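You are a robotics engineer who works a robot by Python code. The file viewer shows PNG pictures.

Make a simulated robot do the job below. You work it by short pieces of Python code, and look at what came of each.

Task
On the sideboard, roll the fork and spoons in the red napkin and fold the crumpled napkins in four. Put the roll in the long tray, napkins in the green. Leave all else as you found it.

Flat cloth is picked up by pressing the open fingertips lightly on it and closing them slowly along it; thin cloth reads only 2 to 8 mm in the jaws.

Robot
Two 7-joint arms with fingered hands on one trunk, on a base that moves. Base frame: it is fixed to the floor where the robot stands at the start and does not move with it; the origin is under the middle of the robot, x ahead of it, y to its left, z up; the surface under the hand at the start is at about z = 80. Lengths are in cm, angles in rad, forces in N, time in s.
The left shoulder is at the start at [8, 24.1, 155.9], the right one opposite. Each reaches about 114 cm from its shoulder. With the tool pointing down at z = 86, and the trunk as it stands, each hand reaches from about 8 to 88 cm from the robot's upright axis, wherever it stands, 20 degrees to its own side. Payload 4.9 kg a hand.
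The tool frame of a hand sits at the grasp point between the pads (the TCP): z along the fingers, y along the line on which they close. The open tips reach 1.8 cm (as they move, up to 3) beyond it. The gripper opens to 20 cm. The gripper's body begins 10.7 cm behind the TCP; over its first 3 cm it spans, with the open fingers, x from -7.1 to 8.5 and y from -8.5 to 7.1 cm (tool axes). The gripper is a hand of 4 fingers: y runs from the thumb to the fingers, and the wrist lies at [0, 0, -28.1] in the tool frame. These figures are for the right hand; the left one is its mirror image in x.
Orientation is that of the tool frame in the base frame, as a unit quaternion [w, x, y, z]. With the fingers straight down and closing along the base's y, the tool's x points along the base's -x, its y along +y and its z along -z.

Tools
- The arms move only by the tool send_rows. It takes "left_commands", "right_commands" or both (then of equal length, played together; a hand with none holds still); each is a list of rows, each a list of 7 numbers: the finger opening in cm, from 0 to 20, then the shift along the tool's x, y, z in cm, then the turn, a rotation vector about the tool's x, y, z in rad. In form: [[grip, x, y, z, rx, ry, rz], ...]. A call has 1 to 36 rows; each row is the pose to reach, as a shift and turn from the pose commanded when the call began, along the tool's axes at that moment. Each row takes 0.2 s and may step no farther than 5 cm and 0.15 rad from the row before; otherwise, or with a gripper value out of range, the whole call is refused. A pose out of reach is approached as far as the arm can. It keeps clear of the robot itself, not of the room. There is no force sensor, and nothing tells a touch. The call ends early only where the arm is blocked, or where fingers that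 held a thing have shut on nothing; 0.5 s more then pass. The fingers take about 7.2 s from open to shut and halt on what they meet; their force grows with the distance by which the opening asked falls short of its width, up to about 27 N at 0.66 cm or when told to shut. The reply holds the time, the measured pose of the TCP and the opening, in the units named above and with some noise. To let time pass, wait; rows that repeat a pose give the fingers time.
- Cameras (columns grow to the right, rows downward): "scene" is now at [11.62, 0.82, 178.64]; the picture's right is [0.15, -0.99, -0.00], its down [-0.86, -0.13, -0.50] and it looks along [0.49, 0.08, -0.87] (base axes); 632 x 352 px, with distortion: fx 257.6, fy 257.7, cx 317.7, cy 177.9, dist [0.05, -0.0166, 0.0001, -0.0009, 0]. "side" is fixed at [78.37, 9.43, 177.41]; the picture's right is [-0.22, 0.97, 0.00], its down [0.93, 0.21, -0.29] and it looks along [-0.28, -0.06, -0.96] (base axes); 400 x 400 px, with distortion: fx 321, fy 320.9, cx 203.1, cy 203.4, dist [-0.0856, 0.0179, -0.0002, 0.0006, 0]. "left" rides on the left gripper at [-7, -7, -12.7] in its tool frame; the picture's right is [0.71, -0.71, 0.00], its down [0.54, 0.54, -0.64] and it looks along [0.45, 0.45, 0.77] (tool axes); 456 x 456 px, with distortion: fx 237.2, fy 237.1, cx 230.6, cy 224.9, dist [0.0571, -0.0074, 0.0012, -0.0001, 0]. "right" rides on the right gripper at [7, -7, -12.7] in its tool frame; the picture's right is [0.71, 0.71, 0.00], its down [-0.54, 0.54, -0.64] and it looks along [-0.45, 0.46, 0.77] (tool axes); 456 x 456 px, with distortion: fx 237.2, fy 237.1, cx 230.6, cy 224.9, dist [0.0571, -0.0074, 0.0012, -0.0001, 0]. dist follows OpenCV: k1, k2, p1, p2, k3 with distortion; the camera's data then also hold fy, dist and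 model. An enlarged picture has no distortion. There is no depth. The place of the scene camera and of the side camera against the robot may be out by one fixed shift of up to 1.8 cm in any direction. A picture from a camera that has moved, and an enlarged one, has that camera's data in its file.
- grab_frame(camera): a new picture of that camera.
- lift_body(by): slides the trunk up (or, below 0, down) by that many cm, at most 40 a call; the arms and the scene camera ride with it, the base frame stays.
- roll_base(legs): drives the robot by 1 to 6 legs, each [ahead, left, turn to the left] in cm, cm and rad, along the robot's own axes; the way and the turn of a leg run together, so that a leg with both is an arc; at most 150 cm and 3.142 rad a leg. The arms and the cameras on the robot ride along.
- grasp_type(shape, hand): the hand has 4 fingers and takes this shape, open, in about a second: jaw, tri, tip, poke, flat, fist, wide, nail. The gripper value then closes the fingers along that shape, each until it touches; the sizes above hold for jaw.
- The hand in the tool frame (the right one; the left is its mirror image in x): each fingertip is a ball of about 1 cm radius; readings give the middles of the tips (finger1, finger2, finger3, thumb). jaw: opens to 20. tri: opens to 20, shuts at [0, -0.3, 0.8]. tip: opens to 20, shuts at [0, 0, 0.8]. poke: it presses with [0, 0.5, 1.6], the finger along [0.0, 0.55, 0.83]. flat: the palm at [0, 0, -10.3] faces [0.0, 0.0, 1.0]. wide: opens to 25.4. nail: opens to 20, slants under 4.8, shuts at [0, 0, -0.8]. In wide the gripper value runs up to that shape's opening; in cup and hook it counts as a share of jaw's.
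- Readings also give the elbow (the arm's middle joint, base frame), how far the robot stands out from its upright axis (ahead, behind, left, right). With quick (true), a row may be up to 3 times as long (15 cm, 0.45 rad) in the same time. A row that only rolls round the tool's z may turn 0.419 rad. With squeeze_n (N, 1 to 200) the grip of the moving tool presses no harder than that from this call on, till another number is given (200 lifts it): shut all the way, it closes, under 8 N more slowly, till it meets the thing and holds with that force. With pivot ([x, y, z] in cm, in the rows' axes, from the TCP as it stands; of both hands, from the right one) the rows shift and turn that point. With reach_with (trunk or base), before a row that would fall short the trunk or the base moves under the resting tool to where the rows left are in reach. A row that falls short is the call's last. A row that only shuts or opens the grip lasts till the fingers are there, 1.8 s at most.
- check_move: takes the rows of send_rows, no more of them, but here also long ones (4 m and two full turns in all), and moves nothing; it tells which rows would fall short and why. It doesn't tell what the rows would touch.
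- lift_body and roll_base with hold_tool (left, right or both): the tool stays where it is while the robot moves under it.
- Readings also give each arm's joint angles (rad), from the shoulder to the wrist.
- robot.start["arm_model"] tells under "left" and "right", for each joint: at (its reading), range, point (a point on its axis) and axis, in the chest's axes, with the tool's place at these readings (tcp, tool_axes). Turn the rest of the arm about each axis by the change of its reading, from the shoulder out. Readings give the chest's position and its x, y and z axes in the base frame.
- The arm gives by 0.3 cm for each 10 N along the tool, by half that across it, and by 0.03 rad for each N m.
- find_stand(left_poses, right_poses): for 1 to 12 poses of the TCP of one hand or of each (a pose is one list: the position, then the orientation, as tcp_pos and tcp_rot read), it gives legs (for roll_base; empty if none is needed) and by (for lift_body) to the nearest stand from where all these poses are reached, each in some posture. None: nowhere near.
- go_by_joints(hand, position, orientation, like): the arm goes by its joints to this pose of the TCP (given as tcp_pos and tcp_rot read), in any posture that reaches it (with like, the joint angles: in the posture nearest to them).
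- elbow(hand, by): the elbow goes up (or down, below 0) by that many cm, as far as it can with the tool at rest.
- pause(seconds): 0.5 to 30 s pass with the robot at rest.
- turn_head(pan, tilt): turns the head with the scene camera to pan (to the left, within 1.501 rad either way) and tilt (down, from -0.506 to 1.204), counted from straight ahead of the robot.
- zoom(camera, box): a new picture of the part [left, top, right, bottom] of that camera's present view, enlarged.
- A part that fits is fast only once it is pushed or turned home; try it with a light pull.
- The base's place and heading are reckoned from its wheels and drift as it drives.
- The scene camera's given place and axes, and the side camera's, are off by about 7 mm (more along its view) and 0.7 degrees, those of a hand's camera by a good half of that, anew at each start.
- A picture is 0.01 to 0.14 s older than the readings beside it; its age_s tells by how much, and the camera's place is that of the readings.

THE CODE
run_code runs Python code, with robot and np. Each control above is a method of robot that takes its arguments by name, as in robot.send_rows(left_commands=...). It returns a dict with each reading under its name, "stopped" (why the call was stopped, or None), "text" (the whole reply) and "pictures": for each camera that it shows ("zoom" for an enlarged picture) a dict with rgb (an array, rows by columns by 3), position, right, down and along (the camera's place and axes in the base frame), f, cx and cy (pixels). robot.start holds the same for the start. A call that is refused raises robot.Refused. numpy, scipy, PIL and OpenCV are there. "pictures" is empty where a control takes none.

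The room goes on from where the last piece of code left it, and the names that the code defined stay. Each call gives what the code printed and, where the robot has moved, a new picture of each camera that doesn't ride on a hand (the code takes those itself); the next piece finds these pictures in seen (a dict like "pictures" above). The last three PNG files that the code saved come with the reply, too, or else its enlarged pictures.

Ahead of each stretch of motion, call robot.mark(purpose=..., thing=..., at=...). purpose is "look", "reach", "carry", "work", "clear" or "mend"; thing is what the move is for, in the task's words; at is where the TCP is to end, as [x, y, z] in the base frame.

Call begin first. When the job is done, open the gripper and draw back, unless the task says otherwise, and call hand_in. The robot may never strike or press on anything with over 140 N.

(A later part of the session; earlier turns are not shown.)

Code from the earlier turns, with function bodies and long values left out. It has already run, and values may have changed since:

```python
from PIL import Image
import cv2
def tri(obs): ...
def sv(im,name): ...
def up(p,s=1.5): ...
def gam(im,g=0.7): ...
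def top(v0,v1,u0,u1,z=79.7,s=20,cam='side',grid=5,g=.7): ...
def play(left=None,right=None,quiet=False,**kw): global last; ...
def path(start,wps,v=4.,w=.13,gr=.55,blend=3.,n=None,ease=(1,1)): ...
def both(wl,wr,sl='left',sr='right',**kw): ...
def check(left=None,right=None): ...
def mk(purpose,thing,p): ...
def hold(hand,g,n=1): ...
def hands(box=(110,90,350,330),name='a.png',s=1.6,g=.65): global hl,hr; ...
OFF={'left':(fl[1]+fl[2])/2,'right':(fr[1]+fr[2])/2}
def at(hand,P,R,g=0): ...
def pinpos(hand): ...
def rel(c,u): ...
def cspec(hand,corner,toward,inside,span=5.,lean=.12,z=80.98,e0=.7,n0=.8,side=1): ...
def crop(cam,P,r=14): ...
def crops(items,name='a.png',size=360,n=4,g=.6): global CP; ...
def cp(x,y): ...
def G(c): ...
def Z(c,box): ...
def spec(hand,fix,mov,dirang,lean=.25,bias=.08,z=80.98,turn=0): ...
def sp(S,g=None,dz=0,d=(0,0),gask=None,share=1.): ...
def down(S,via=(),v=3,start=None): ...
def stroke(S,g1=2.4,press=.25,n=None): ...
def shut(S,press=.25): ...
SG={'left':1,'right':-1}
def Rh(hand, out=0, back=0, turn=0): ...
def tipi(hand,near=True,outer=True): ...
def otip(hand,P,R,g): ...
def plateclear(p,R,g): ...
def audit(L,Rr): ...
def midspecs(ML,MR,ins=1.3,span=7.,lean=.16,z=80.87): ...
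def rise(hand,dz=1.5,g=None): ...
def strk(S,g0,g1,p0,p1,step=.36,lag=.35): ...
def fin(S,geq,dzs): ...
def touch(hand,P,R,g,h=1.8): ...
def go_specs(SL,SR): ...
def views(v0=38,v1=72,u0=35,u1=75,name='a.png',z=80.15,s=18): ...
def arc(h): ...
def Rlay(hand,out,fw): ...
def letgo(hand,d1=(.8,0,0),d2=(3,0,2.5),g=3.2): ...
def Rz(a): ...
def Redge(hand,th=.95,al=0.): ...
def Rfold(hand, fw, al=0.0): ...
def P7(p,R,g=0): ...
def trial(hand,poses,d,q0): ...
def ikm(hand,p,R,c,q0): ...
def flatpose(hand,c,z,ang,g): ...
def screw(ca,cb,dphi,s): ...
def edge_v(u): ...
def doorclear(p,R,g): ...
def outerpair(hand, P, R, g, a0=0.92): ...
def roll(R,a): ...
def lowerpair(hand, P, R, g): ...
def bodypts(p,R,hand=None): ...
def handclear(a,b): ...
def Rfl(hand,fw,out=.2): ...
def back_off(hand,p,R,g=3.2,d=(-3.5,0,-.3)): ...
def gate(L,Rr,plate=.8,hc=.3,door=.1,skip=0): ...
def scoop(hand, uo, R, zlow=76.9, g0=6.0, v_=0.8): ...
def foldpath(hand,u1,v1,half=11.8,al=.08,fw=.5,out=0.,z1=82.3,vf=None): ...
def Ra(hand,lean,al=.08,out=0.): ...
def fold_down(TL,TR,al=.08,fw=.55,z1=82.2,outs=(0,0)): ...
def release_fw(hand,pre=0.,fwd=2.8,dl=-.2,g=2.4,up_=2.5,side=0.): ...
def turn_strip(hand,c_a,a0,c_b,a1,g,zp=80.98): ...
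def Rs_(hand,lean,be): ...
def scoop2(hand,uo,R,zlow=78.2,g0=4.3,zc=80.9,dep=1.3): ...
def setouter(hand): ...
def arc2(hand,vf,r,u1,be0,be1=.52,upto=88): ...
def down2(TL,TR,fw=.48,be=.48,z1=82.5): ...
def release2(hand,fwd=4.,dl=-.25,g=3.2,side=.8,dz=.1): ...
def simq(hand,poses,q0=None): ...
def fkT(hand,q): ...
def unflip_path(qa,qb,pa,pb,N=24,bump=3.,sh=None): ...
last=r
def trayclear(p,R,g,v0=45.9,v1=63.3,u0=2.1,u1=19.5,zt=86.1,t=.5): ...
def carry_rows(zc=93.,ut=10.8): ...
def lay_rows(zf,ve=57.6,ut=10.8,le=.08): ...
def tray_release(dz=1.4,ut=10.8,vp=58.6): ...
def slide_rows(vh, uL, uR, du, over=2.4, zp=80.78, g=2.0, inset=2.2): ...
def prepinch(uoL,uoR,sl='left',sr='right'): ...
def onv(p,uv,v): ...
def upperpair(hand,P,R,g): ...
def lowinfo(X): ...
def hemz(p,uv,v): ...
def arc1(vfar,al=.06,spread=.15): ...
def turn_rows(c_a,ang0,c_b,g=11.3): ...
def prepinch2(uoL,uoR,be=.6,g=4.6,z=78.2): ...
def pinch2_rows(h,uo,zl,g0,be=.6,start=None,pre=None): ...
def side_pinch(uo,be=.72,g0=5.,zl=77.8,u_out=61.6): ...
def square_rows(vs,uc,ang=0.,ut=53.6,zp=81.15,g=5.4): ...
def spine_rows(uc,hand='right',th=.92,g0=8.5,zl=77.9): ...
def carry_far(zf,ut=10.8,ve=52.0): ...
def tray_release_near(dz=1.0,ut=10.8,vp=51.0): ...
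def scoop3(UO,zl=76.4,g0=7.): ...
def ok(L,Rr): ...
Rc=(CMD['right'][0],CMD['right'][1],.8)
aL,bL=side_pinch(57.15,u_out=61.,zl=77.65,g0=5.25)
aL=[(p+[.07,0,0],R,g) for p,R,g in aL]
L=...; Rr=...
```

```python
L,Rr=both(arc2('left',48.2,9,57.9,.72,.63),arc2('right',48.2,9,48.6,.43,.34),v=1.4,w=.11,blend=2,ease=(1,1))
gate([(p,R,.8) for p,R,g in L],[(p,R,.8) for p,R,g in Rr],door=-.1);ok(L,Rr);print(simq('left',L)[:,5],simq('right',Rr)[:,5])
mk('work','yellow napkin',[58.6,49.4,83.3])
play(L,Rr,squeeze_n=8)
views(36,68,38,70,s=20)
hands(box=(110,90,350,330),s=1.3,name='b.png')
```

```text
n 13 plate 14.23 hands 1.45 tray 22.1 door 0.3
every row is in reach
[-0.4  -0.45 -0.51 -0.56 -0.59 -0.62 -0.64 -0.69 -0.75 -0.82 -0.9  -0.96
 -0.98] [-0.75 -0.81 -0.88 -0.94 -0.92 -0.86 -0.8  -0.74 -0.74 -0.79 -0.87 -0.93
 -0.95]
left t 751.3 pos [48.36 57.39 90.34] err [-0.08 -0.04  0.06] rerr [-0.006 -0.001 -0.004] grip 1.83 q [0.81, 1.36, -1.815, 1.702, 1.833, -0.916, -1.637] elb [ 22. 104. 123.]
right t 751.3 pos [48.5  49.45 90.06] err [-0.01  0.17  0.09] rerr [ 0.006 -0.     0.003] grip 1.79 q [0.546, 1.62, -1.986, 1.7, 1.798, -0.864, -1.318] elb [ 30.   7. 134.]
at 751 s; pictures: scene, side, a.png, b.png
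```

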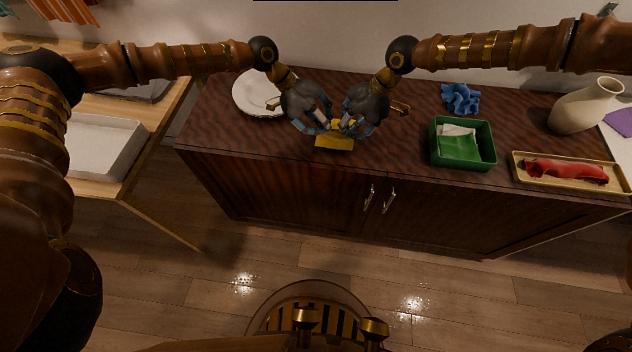

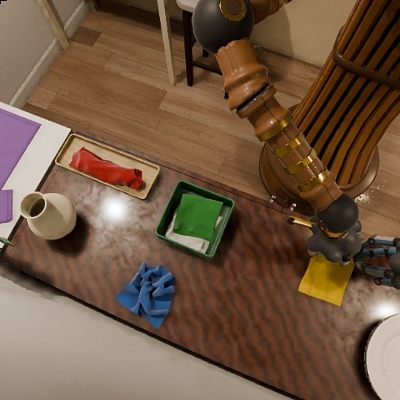

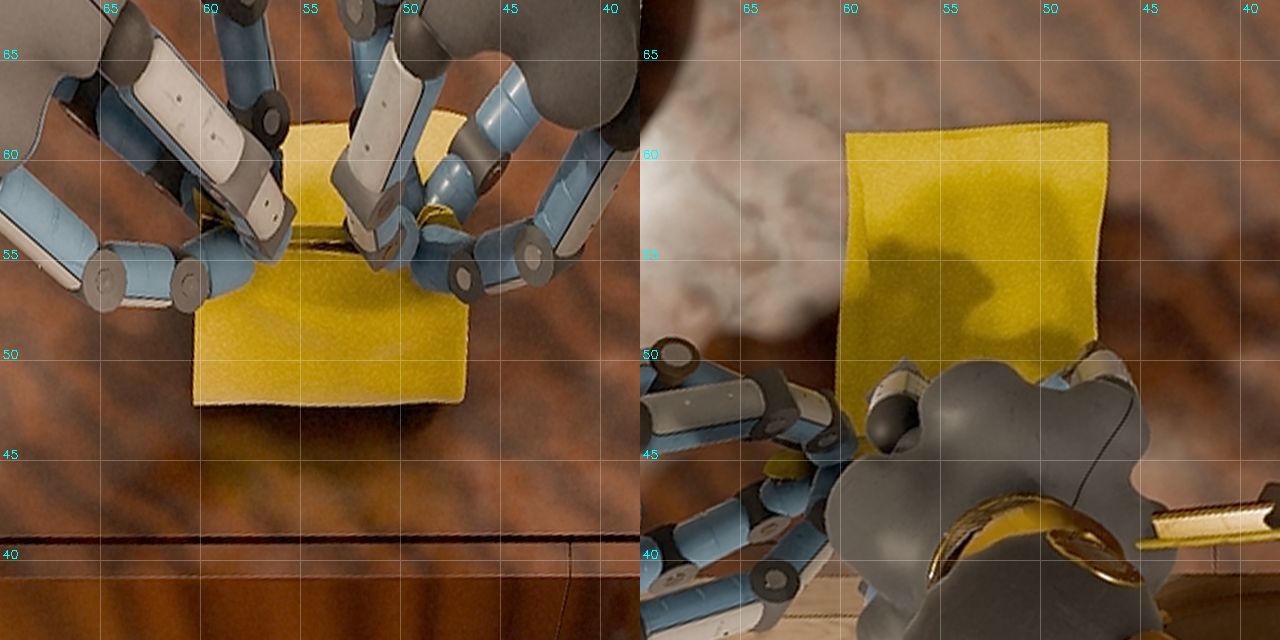

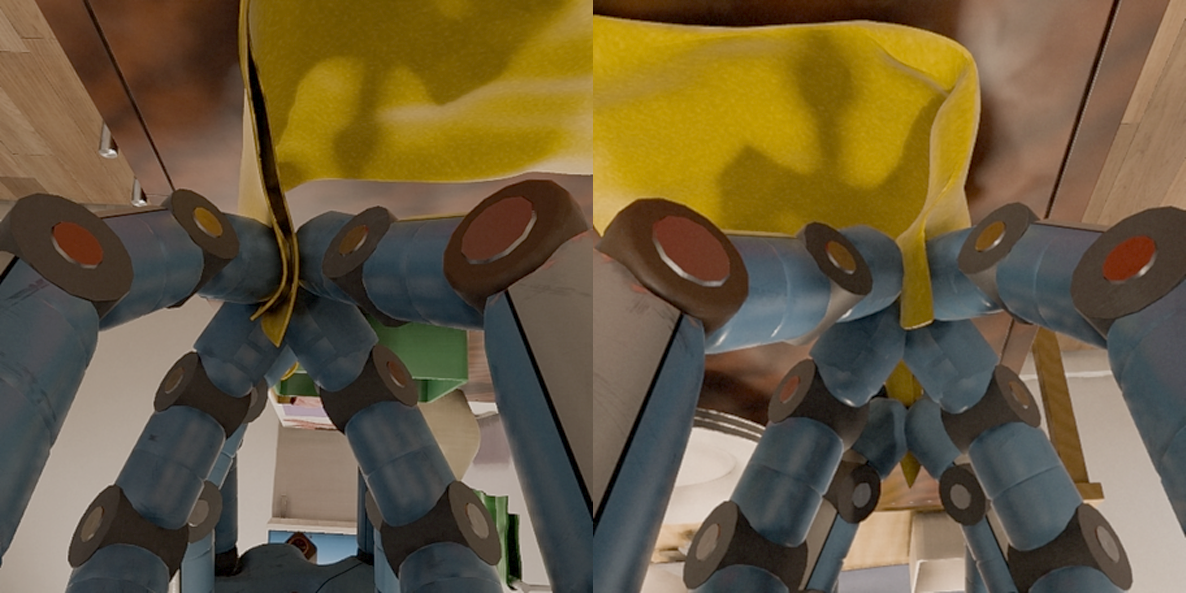

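```python
def down3(TL,TR,fw=.38,bes=(.56,.4),z1=82.5):
    TL=np.array(TL,float);TR=np.array(TR,float);d=TL-TR;t=.6*(np.arctan2(d[1],d[0])-np.pi/2);W=[]
    for h,T,be in(('left',TL,bes[0]),('right',TR,bes[1])):
        P0=pinpos(h);m=P0[:2]+.6*(T-P0[:2])
        W.append([at(h,[m[0],m[1],z1+.6*(P0[2]-z1)],Rz(t*.6)@Rs_(h,fw*.65,be+SG[h]*.02),0),at(h,[T[0],T[1],z1],Rz(t)@Rs_(h,fw,be),0)])
    return both(W[0],W[1],v=1.4,w=.12,blend=2,ease=(1,1.5))
L,Rr=down3((58.35,57.75),(59.4,48.4))
gate([(p,R,.8) for p,R,g in L],[(p,R,.8) for p,R,g in Rr]);ok(L,Rr);print(simq('left',L)[-1],simq('right',Rr)[-1])
play(L,Rr,squeeze_n=8)
views(40,68,38,70,s=20)
L,Rr=release2('left',dz=.4,g=3.,fwd=3.8),release2('right',dz=.35,g=3.,fwd=3.2)
audit(L,Rr);ok(L,Rr)
```

```text
n 12 plate 5.74 hands 1.43 tray 20.91 door 9
every row is in reach
[ 0.38  1.26 -1.71  0.84  2.11 -1.32 -1.89  0.  ] [ 0.14  1.32 -1.82  0.56  2.16 -1.44 -2.02  0.  ]
left t 754.0 pos [58.62 57.18 83.42] err [-0.   -0.04 -0.01] rerr [-0.006 -0.003 -0.006] grip 1.83 q [0.41, 1.26, -1.71, 0.887, 2.105, -1.306, -1.88] elb [ 30.  88. 119.]
right t 754.0 pos [59.74 49.15 83.13] err [ 0.16  0.09 -0.05] rerr [ 0.005  0.005 -0.004] grip 1.79 q [0.164, 1.325, -1.813, 0.618, 2.15, -1.424, -1.984] elb [ 33.  24. 121.]
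n 13 plate 4.54 hands 0.76 green tray L/R 33.61 19.71 lowest 80.3 80.35
every row is in reach
at 754 s; pictures: scene, side, a.png
```

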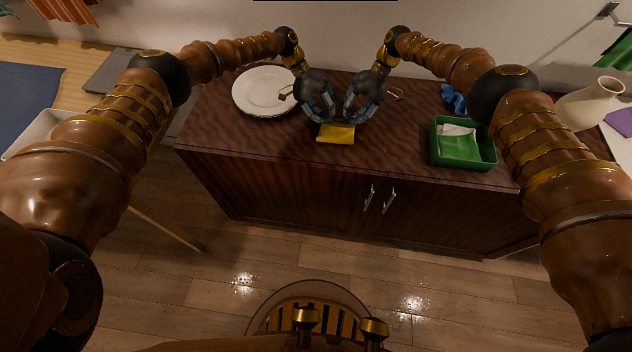

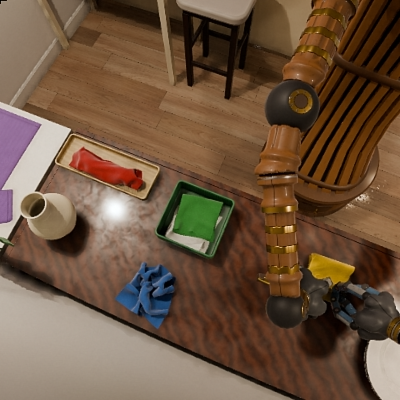

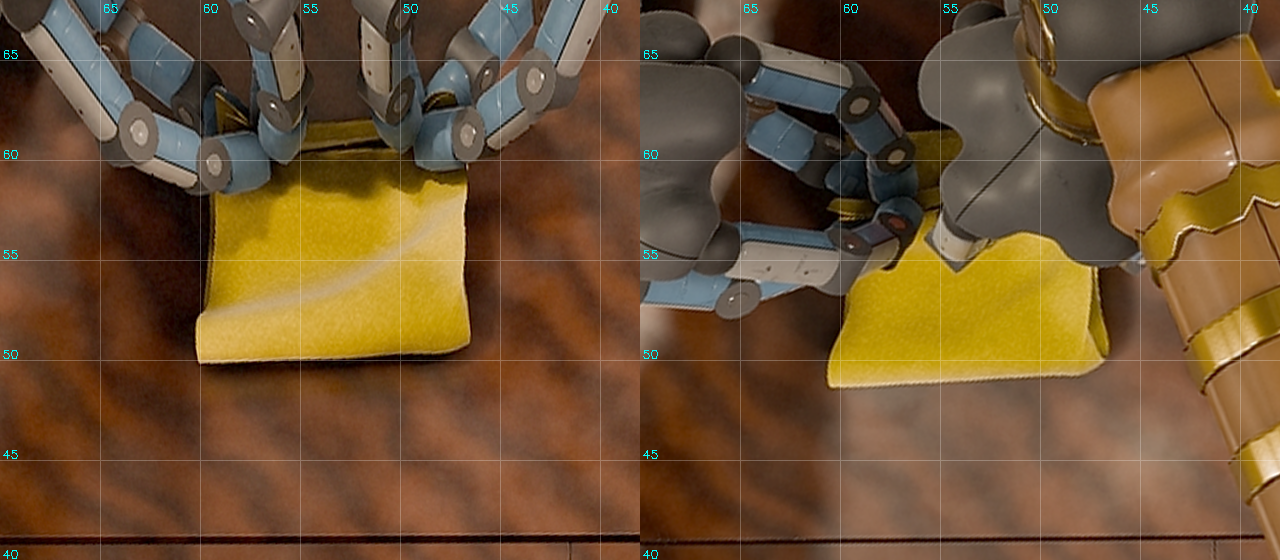

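```python
mk('clear','yellow napkin',Rr[-1][0])
play(L,Rr)
views(40,68,38,70,s=20)
```

```text
left t 757.0 pos [62.95 58.71 86.32] err [-0.03 -0.01  0.06] rerr [-0.005 -0.    -0.003] grip 2.96 q [0.504, 1.307, -1.707, 1.049, 2.0, -1.122, -1.899] elb [ 29.  92. 121.]
right t 757.0 pos [63.51 47.58 85.98] err [ 0.1   0.02 -0.03] rerr [0.004 0.005 0.002] grip 2.96 q [0.319, 1.415, -1.85, 0.932, 2.037, -1.175, -1.904] elb [ 33.  17. 125.]
at 757 s; pictures: scene, side, a.png
```

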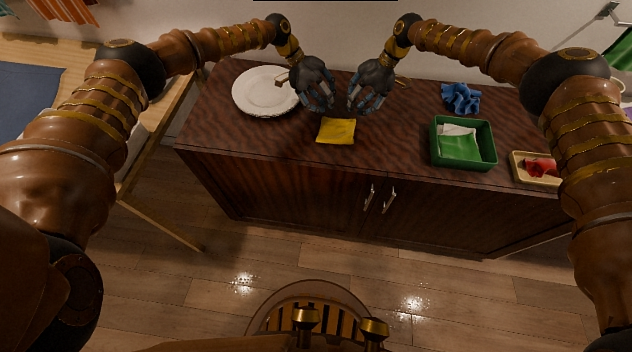

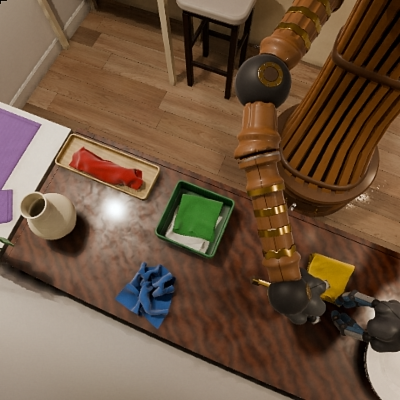

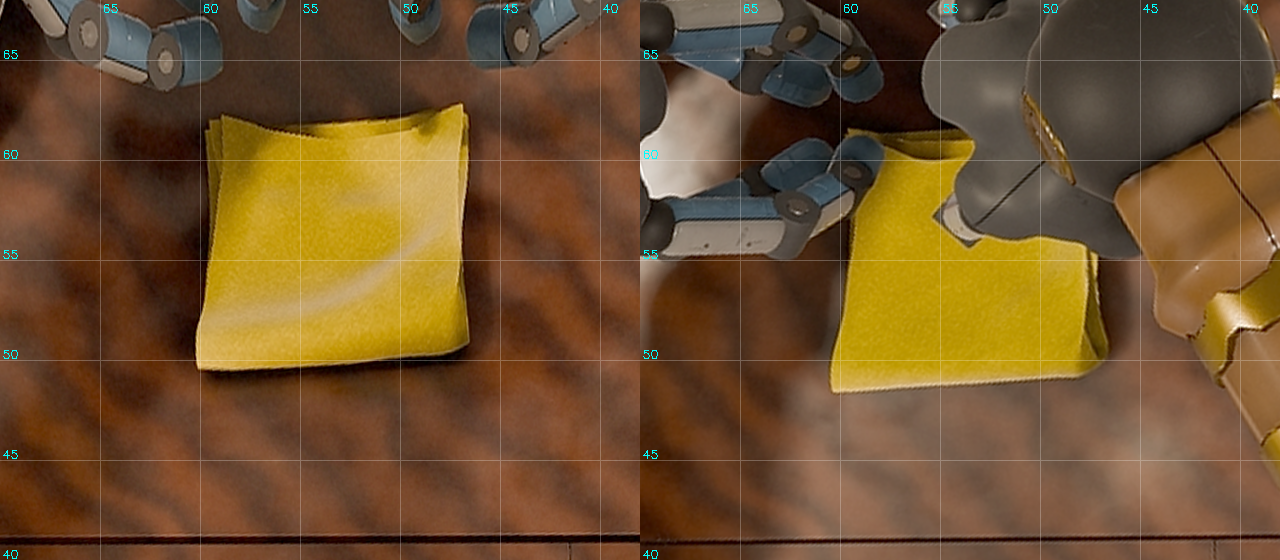

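```python
L,d_,s_=square_rows(49.4,53.3,ang=.05,ut=53.3)
gate(L,d_+s_);ok(L,d_+s_)
mk('reach','yellow napkin',d_[-1][0])
play(L,d_,quiet=True)
mk('work','yellow napkin',s_[-1][0])
play(None,s_)
views(30,58,38,70,s=20)
crops([('scene',[54,10.8,83],27),('side',[54,10.8,83],42)],size=800,n=2,name='b.png',g=.8)
```

```text
n 22 plate 4.46 hands 2.36 tray 20.27 door 9
every row is in reach
right t 762.2 pos [44.76 53.43 82.14] err [0.16 0.13 0.19] rerr [-0.002 -0.01  -0.003] grip 5.42 q [0.213, 1.662, -2.194, 1.653, 1.606, -0.942, -0.934] elb [ 34.  21. 135.]
at 762 s; pictures: scene, side, a.png, b.png
```

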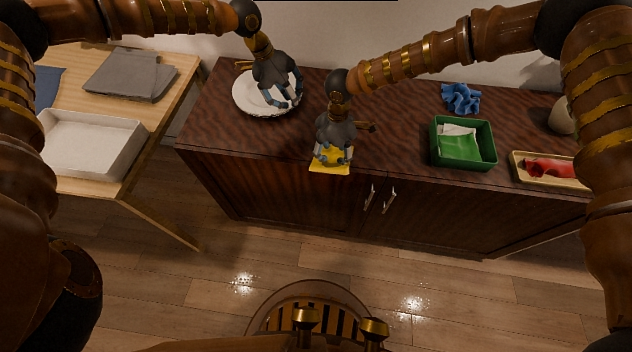

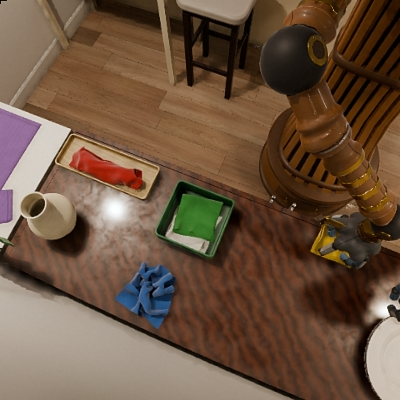

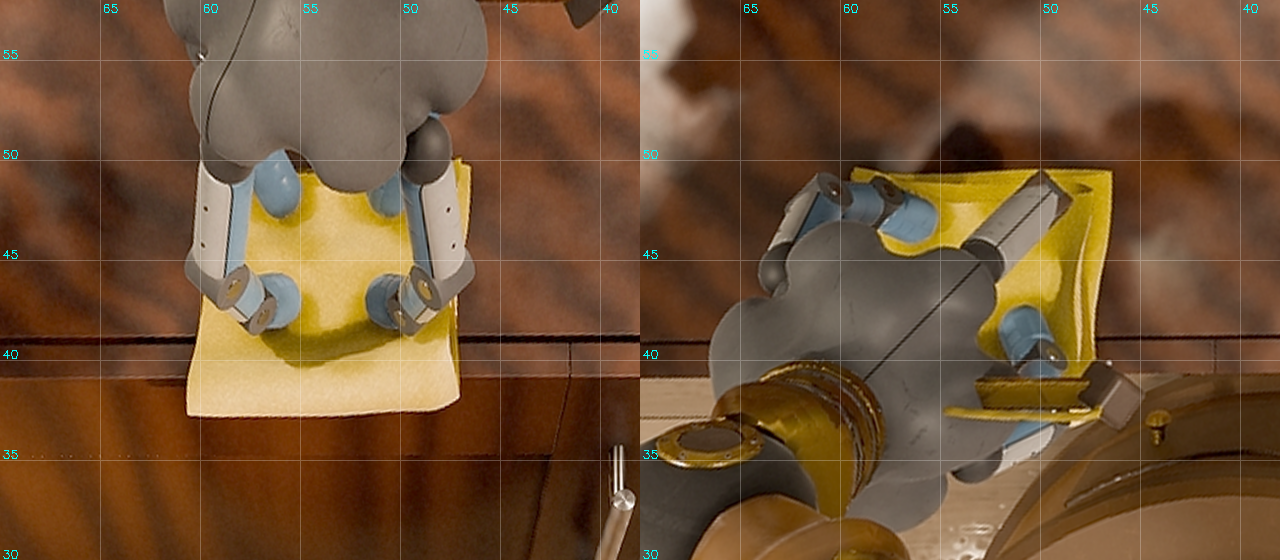

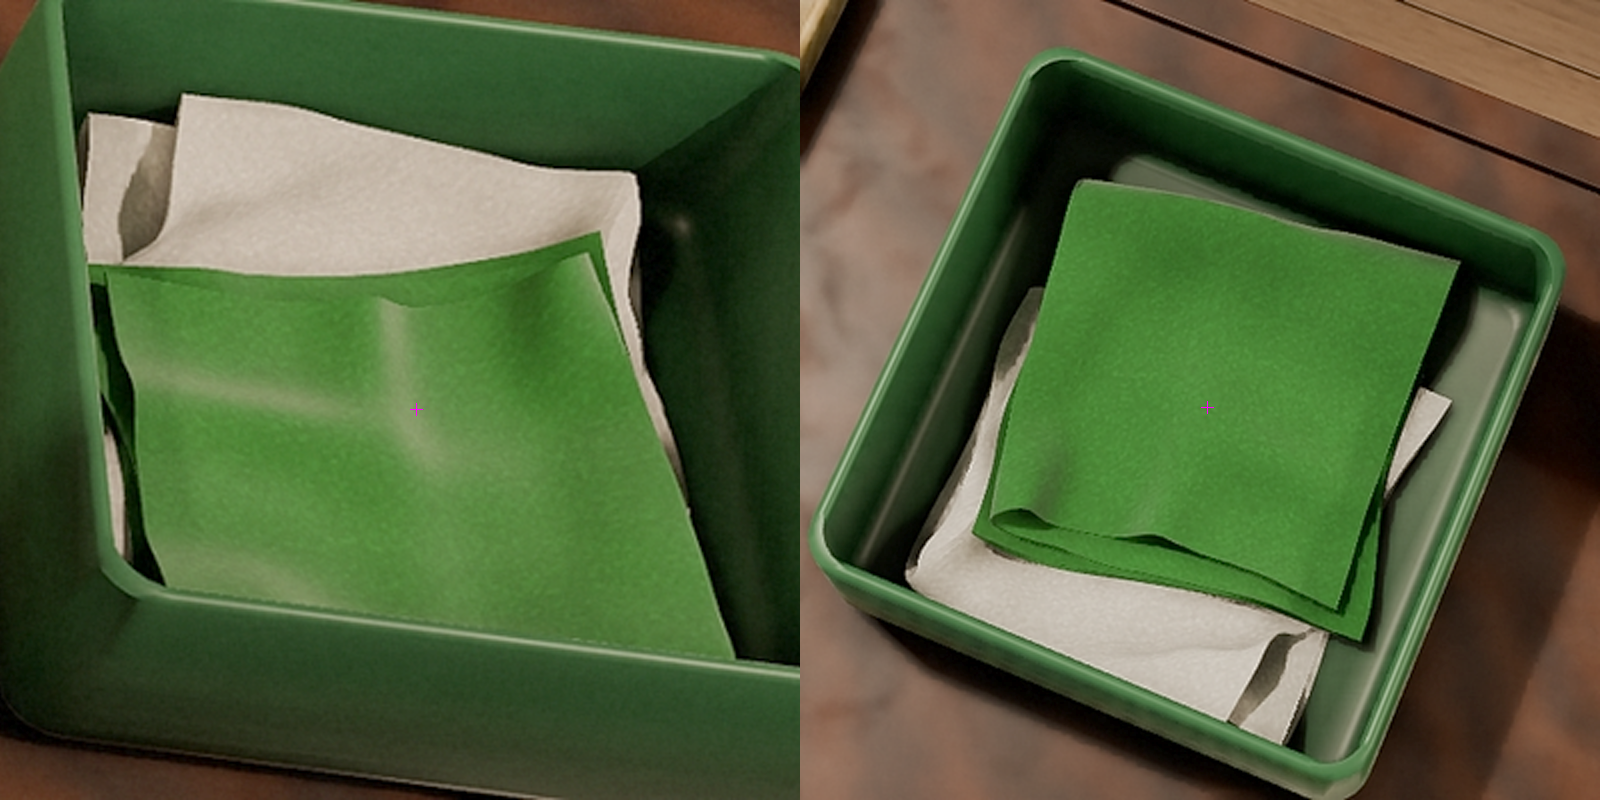

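```python
print(tri([cp(587,254),cp(992,514)]),tri([cp(107,275),cp(1340,612)]),tri([cp(182,95),cp(1228,722)]),tri([cp(635,174),cp(907,574)]))
a_,b_=spine_rows(53.7)
gate([],(a_+b_)[3:]);check(None,a_+b_);print(simq('right',a_+b_)[::3])
```

```text
(array([59.8 ,  5.92, 82.54]), [0.01, 0.01]) (array([58.12, 17.08, 81.64]), [0.12, 0.12]) (array([62.91, 15.4 , 82.96]), [0.03, 0.03]) (array([62.62,  4.31, 82.45]), [0.07, 0.07])
n 22 plate 6.68 hands 8.41 tray 26.83 door 0.21
every row is in reach
right fingertips at the last pose, as now bent (base frame): [[45.1, 44.2, 78.9], [46.0, 49.2, 78.9], [49.0, 48.7, 83.0], [48.2, 43.6, 83.0]]
[[ 0.22  1.66 -2.19  1.64  1.63 -0.95 -0.97  0.  ]
 [ 0.23  1.74 -2.21  1.88  1.31 -0.94 -0.6   0.  ]
 [ 0.16  1.67 -2.27  2.15  0.73 -1.27 -0.04  0.  ]
 [ 0.02  1.51 -2.43  2.13  0.39 -1.62  0.2   0.  ]
 [ 0.02  1.51 -2.45  2.06  0.36 -1.58  0.19  0.  ]
 [ 0.02  1.51 -2.45  2.06  0.36 -1.58  0.19  0.  ]
 [ 0.01  1.51 -2.45  2.06  0.36 -1.58  0.19  0.  ]
 [ 0.01  1.51 -2.45  2.07  0.36 -1.59  0.2   0.  ]
 [ 0.01  1.5  -2.45  2.08  0.36 -1.61  0.2   0.  ]]
at 762 s; pictures: scene, side
```

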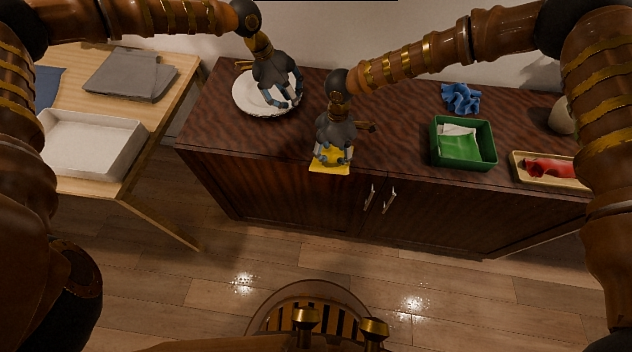

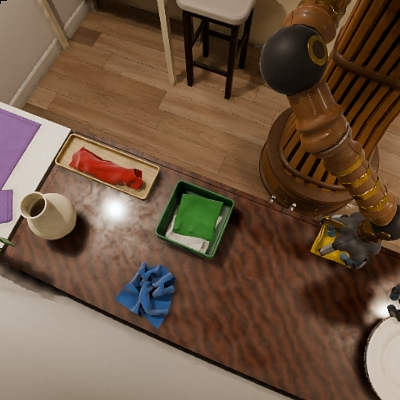

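```python
mk('reach','yellow napkin',b_[-1][0])
play(right=a_+b_,squeeze_n=8,quiet=True)
play(right=hold('right',0,2),squeeze_n=8)
OFF['right']=np.array(last['right_fingertips']).mean(0);print(last['right_fingertips'],pinpos('right'))
hr=Z('right',[60,40,420,400])
sv(np.hstack([cv2.resize(gam(up(hr,1.2),.7),(600,600)),top(30,60,38,68,z=80.5,s=20)]),'a.png')
rows=carry_rows()
print(simq('right',rows)[::3])
views(66,92,-5,17,s=32,z=80.3,name='b.png')
crops([('scene',[79,6.5,81.5],20),('side',[79,6.5,81.5],38)],size=800,n=2,name='c.png')
```

```text
right t 768.8 pos [37.96 53.75 81.39] err [ 0.06  0.05 -0.04] rerr [-0.002  0.003  0.001] grip 2.38 q [0.082, 1.428, -2.388, 2.086, 0.297, -1.66, 0.094] elb [ 34.  26. 124.]
[[1.29, 0.02, 0.37], [0.14, 1.28, 0.45], [-1.32, -0.1, 0.39], [0.03, -1.65, 0.58]] [38.29362279 53.59570175 81.20107438]
[[ 0.09  1.44 -2.38  2.1   0.3  -1.65  0.09  0.  ]
 [ 0.19  1.56 -2.25  2.19  0.51 -1.52 -0.03  0.  ]
 [ 0.37  1.71 -2.09  2.21  0.85 -1.27 -0.28  0.  ]
 [ 0.57  1.8  -2.05  2.2   1.08 -1.1  -0.54  0.  ]
 [ 0.75  1.85 -2.08  2.21  1.19 -0.98 -0.76  0.  ]
 [ 0.91  1.89 -2.11  2.16  1.35 -0.89 -1.05  0.  ]
 [ 1.04  1.9  -2.12  2.06  1.54 -0.89 -1.38  0.  ]
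 [ 1.09  1.89 -2.12  1.99  1.63 -0.91 -1.54  0.  ]]
at 769 s; pictures: scene, side, a.png, b.png, c.png
```

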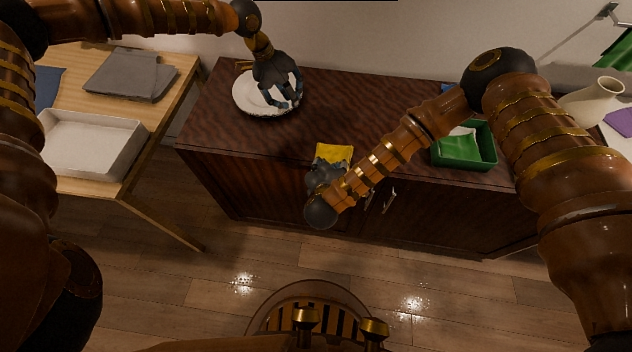

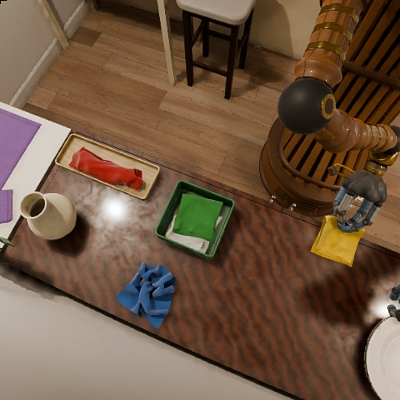

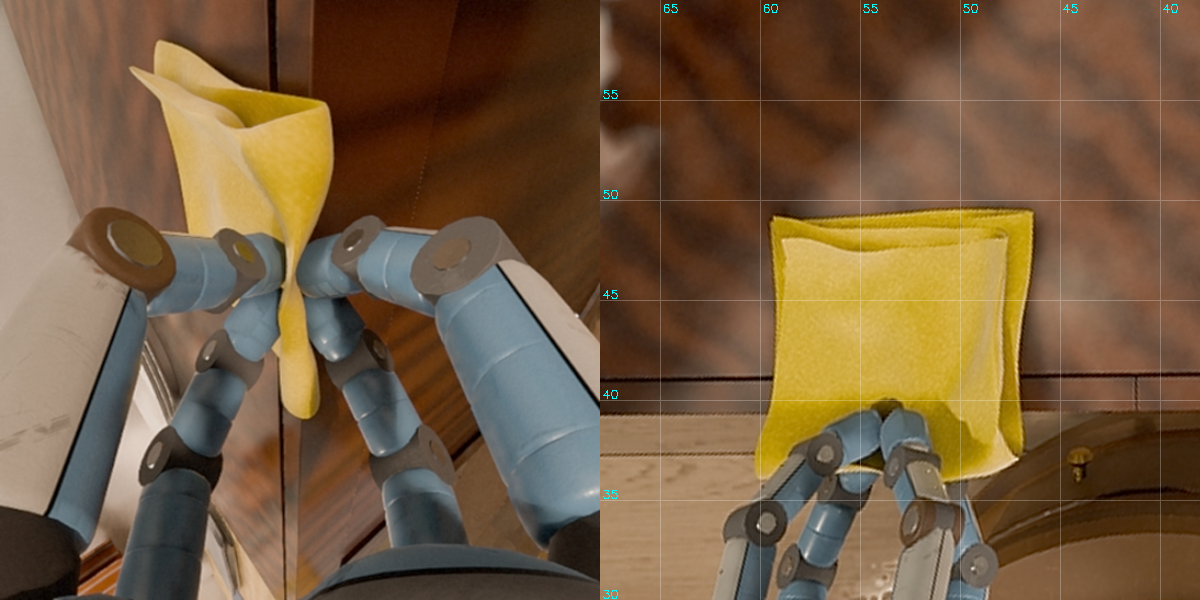

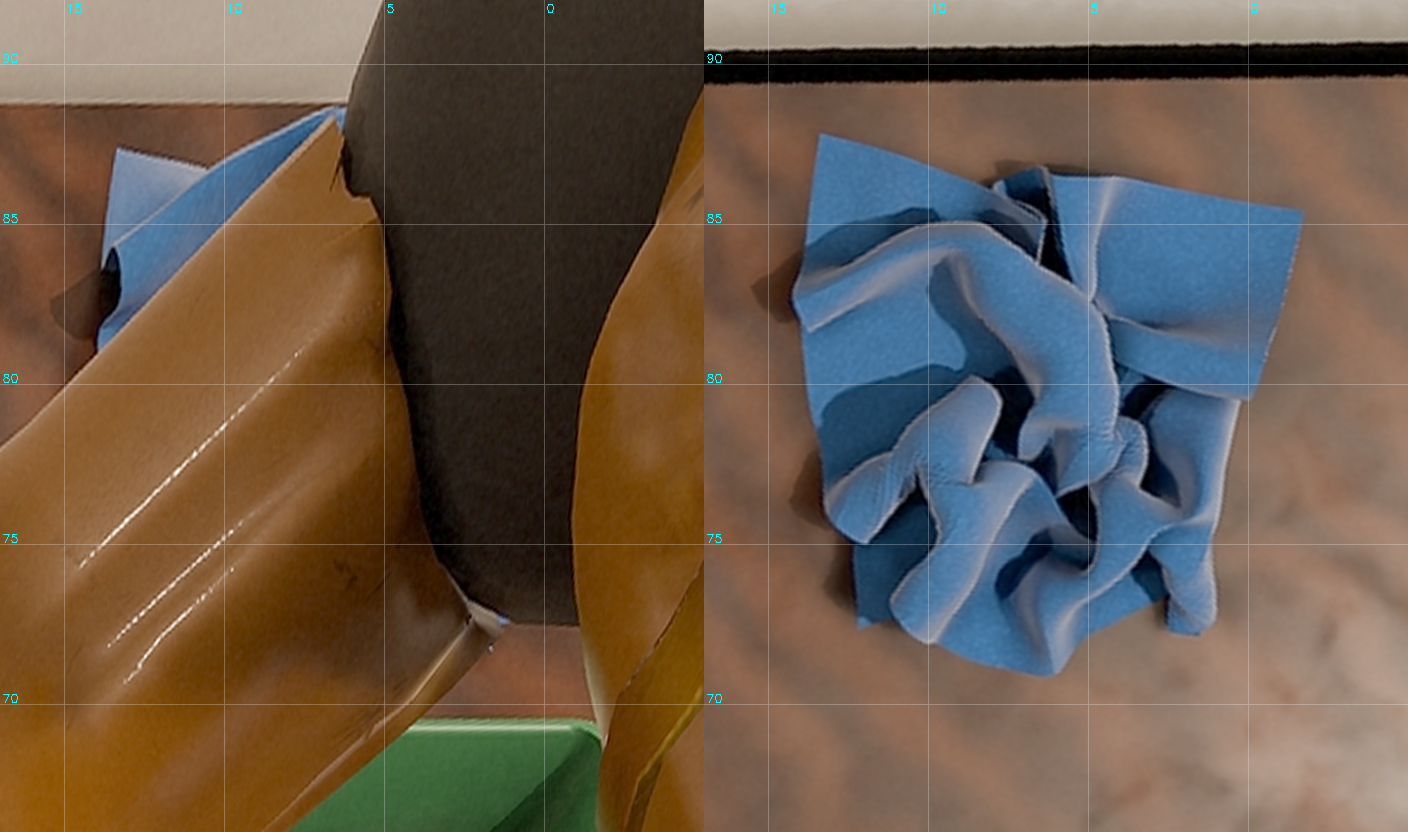

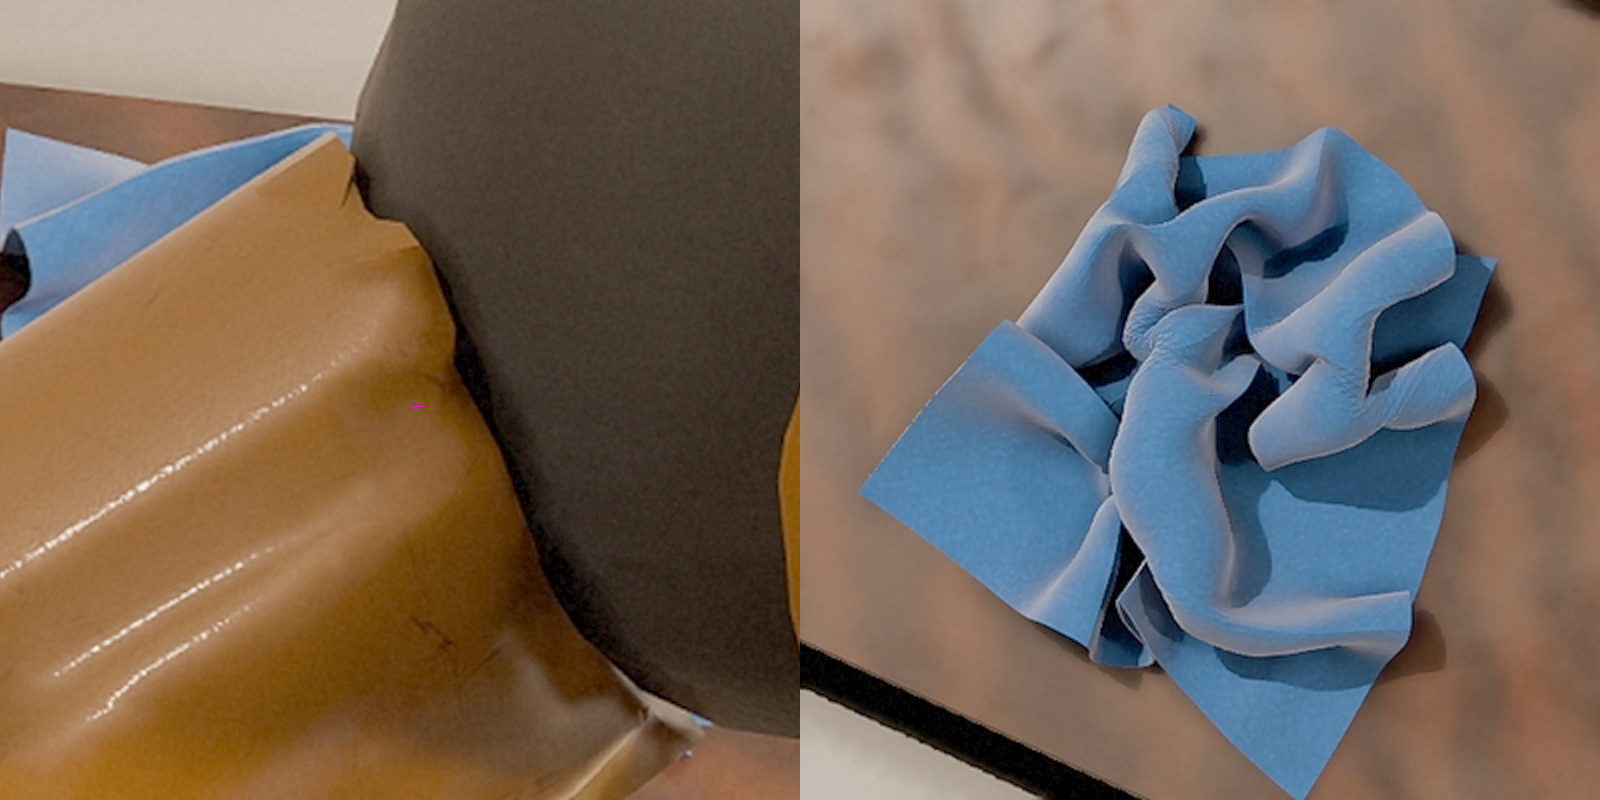

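```python
rows=carry_rows(zc=93.6,ut=11.0)
gate([],rows[1:],door=-.2);ok([],rows)
mk('carry','yellow napkin',[57.2,11,86])
play(right=rows,squeeze_n=8)
crops([('scene',[42,10.8,87],40),('side',[44,10.8,87],45)],size=600,n=2)
rows=lay_rows(85.3,ve=57.2,ut=11.0)
print(min(trayclear(*r) for r in rows));ok([],rows)
```

```text
n 23 plate 6.68 hands 12.64 tray 6.58 door 1.7
every row is in reach
right t 774.4 pos [41.96 11.03 93.97] err [ 0.04 -0.08 -0.07] rerr [ 0.003 -0.003 -0.001] grip 1.91 q [1.121, 1.878, -2.08, 2.002, 1.618, -0.949, -1.541] elb [ 12. -11. 145.]
2.63
every row is in reach
at 775 s; pictures: scene, side, a.png
```

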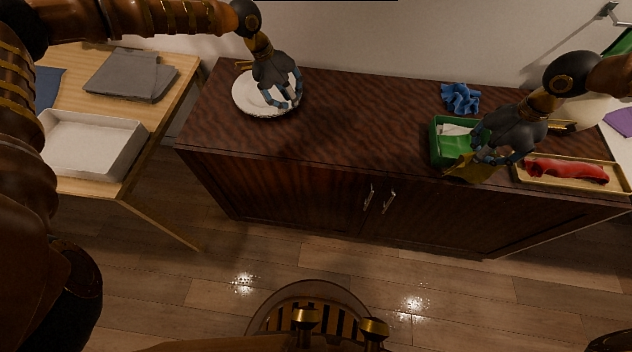

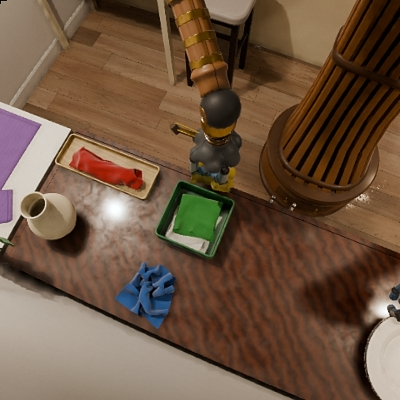

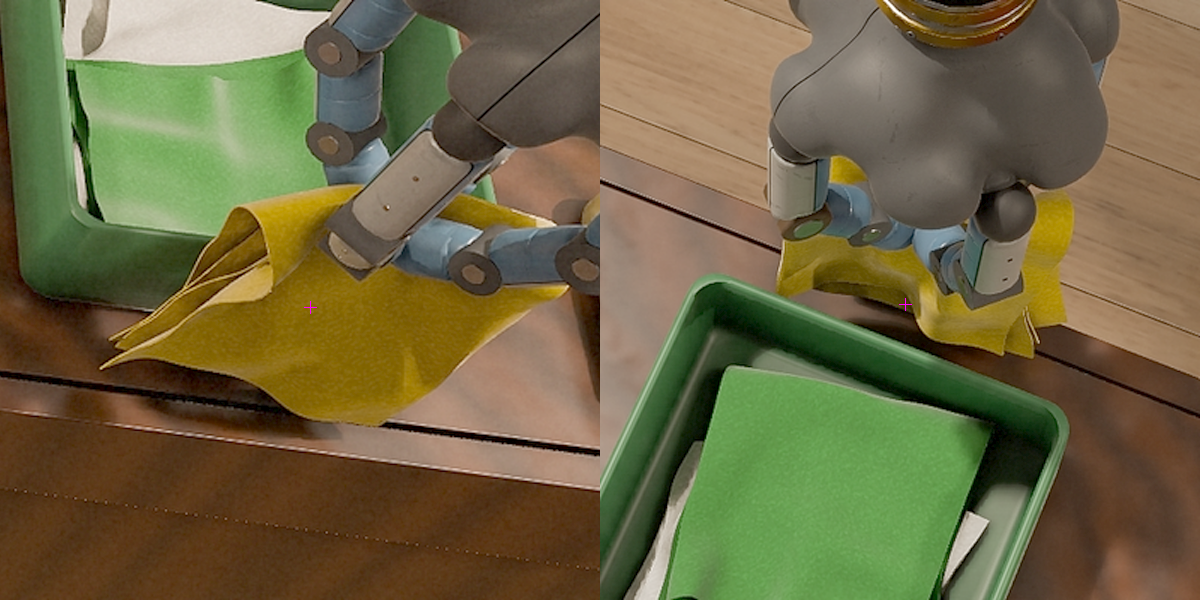

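```python
play(right=rows,squeeze_n=8)
hr=Z('right',[60,40,420,400])
crops([('scene',[54,10.8,84],32),('side',[54,10.8,84],45)],size=600,n=2,name='b.png')
sv(np.hstack([np.array(Image.open('b.png')),cv2.resize(gam(up(hr,1.2),.7),(600,600))]),'b.png')
```

```text
right t 778.2 pos [57.1  11.1  85.66] err [-0.01 -0.   -0.08] rerr [-0.002 -0.002 -0.002] grip 1.95 q [0.867, 1.655, -2.117, 1.494, 1.655, -0.965, -1.744] elb [ 22.  -5. 135.]
at 778 s; pictures: scene, side, b.png
```

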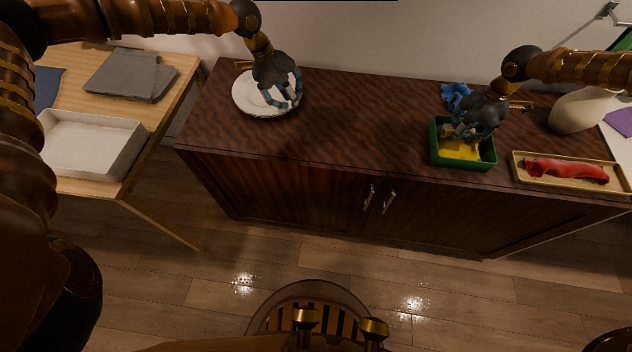

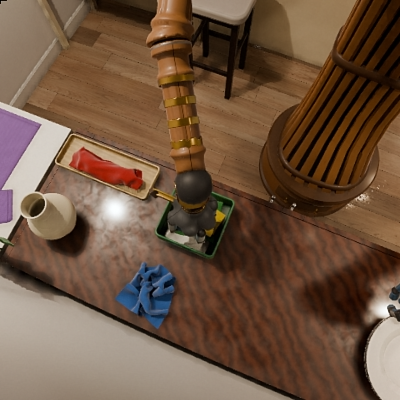

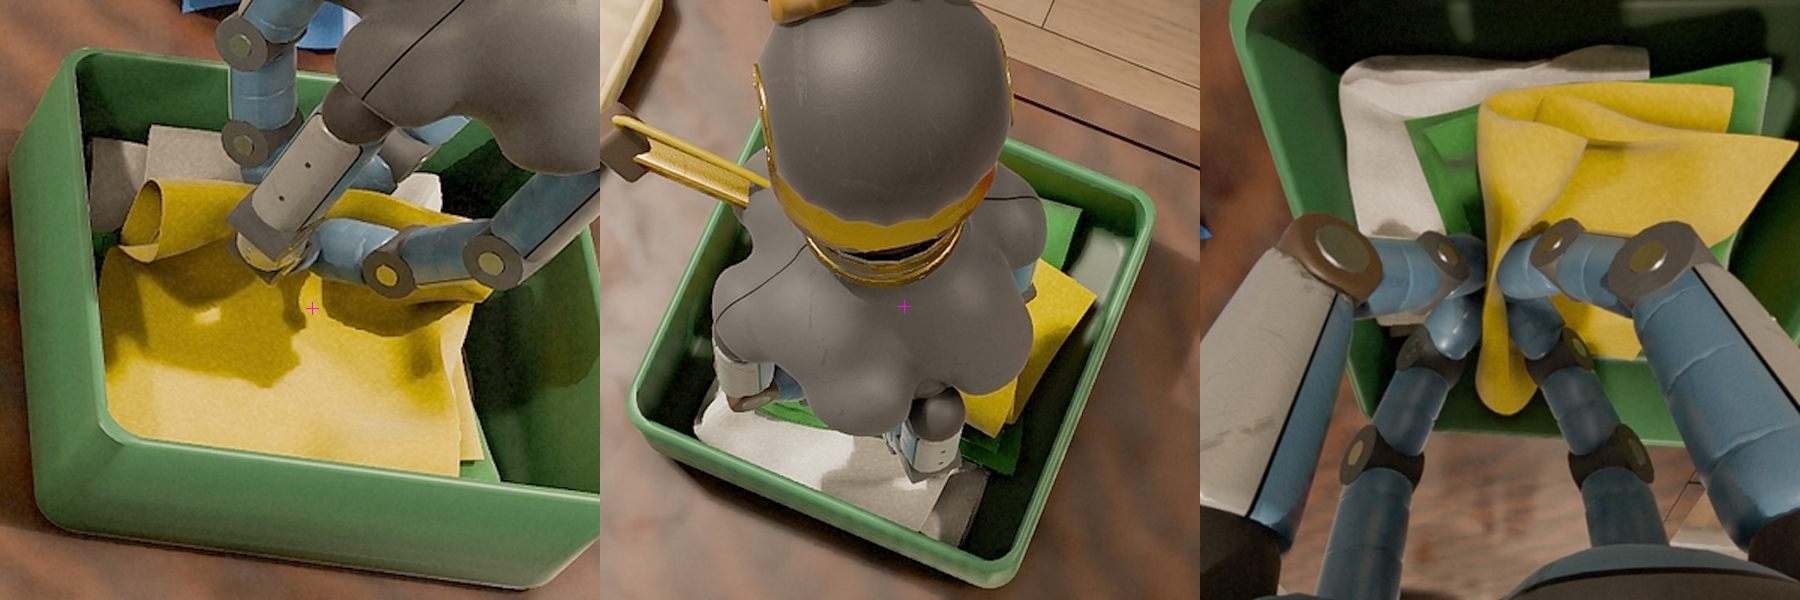

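```python
def tray_release_far(dz=1.1,ut=11.,vp=58.3,end=(64,10,93.5)):
    h='right';P0=pinpos(h);z=P0[2]+dz
    a=path(h,[at(h,[vp,ut,z],Redge(h,.05,0),0)],v=.7,w=.08,ease=(.5,0))
    b=[at(h,[vp+.3*i,ut,z],Redge(h,.05+.05*i,0),2.8) for i in(1,2,3)]
    c=path(b[-1],[at(h,[vp+2.2,ut,z+.3],Redge(h,.35,0),2.8),at(h,[vp+3.2,ut,z+3.2],Redge(h,.38,0),2.8),at(h,list(end),Redge(h,.35,0),2.8)],v=[.5,1.2,2.],w=.09,blend=.8,ease=(0,1))
    return a,b,c
a_,b_,c_2=tray_release_far()
tc=min(trayclear(*r) for r in a_+b_+c_2);print(tc);assert tc>.7
play(right=a_,squeeze_n=8,quiet=True)
mk('clear','yellow napkin',c_2[-1][0])
play(right=b_+c_2)
hr=Z('right',[0,20,456,456])
crops([('scene',[54,10.8,84],32),('side',[54,10.8,84],45)],size=600,n=2,name='b.png')
sv(np.hstack([np.array(Image.open('b.png')),cv2.resize(gam(up(hr,1.2),.7),(600,600))]),'b.png')
crops([('scene',[75,6.5,81.5],15),('side',[75,6.5,81.5],28),('right',[75,6.5,81.5],85)],size=620,n=3,name='c.png')
```

```text
0.62
Traceback (most recent call last):
  File "code318", line 9, in <module>
    tc=min(trayclear(*r) for r in a_+b_+c_2);print(tc);assert tc>.7
                                                              ^^^^^
AssertionError
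at 778 s; pictures: none, as the robot has not moved
```

```python
a_,b_,c_2=tray_release_far(vp=58.1)
tc=min(trayclear(*r) for r in a_+b_+c_2);print(tc);assert tc>.7
play(right=a_,squeeze_n=8,quiet=True)
mk('clear','yellow napkin',c_2[-1][0])
play(right=b_+c_2)
hr=Z('right',[0,20,456,456])
crops([('scene',[54,10.8,84],32),('side',[54,10.8,84],45)],size=600,n=2,name='b.png')
sv(np.hstack([np.array(Image.open('b.png')),cv2.resize(gam(up(hr,1.2),.7),(600,600))]),'b.png')
crops([('scene',[75,6.5,81.5],15),('side',[75,6.5,81.5],28),('right',[75,6.5,81.5],85)],size=620,n=3,name='c.png')
```

```text
0.76
right t 782.0 pos [63.81 10.07 93.85] err [ 0.01 -0.04 -0.05] rerr [ 0.002  0.    -0.001] grip 2.81 q [0.916, 1.756, -2.072, 1.564, 1.522, -0.794, -1.635] elb [ 20.  -6. 139.]
at 782 s; pictures: scene, side, b.png, c.png
```

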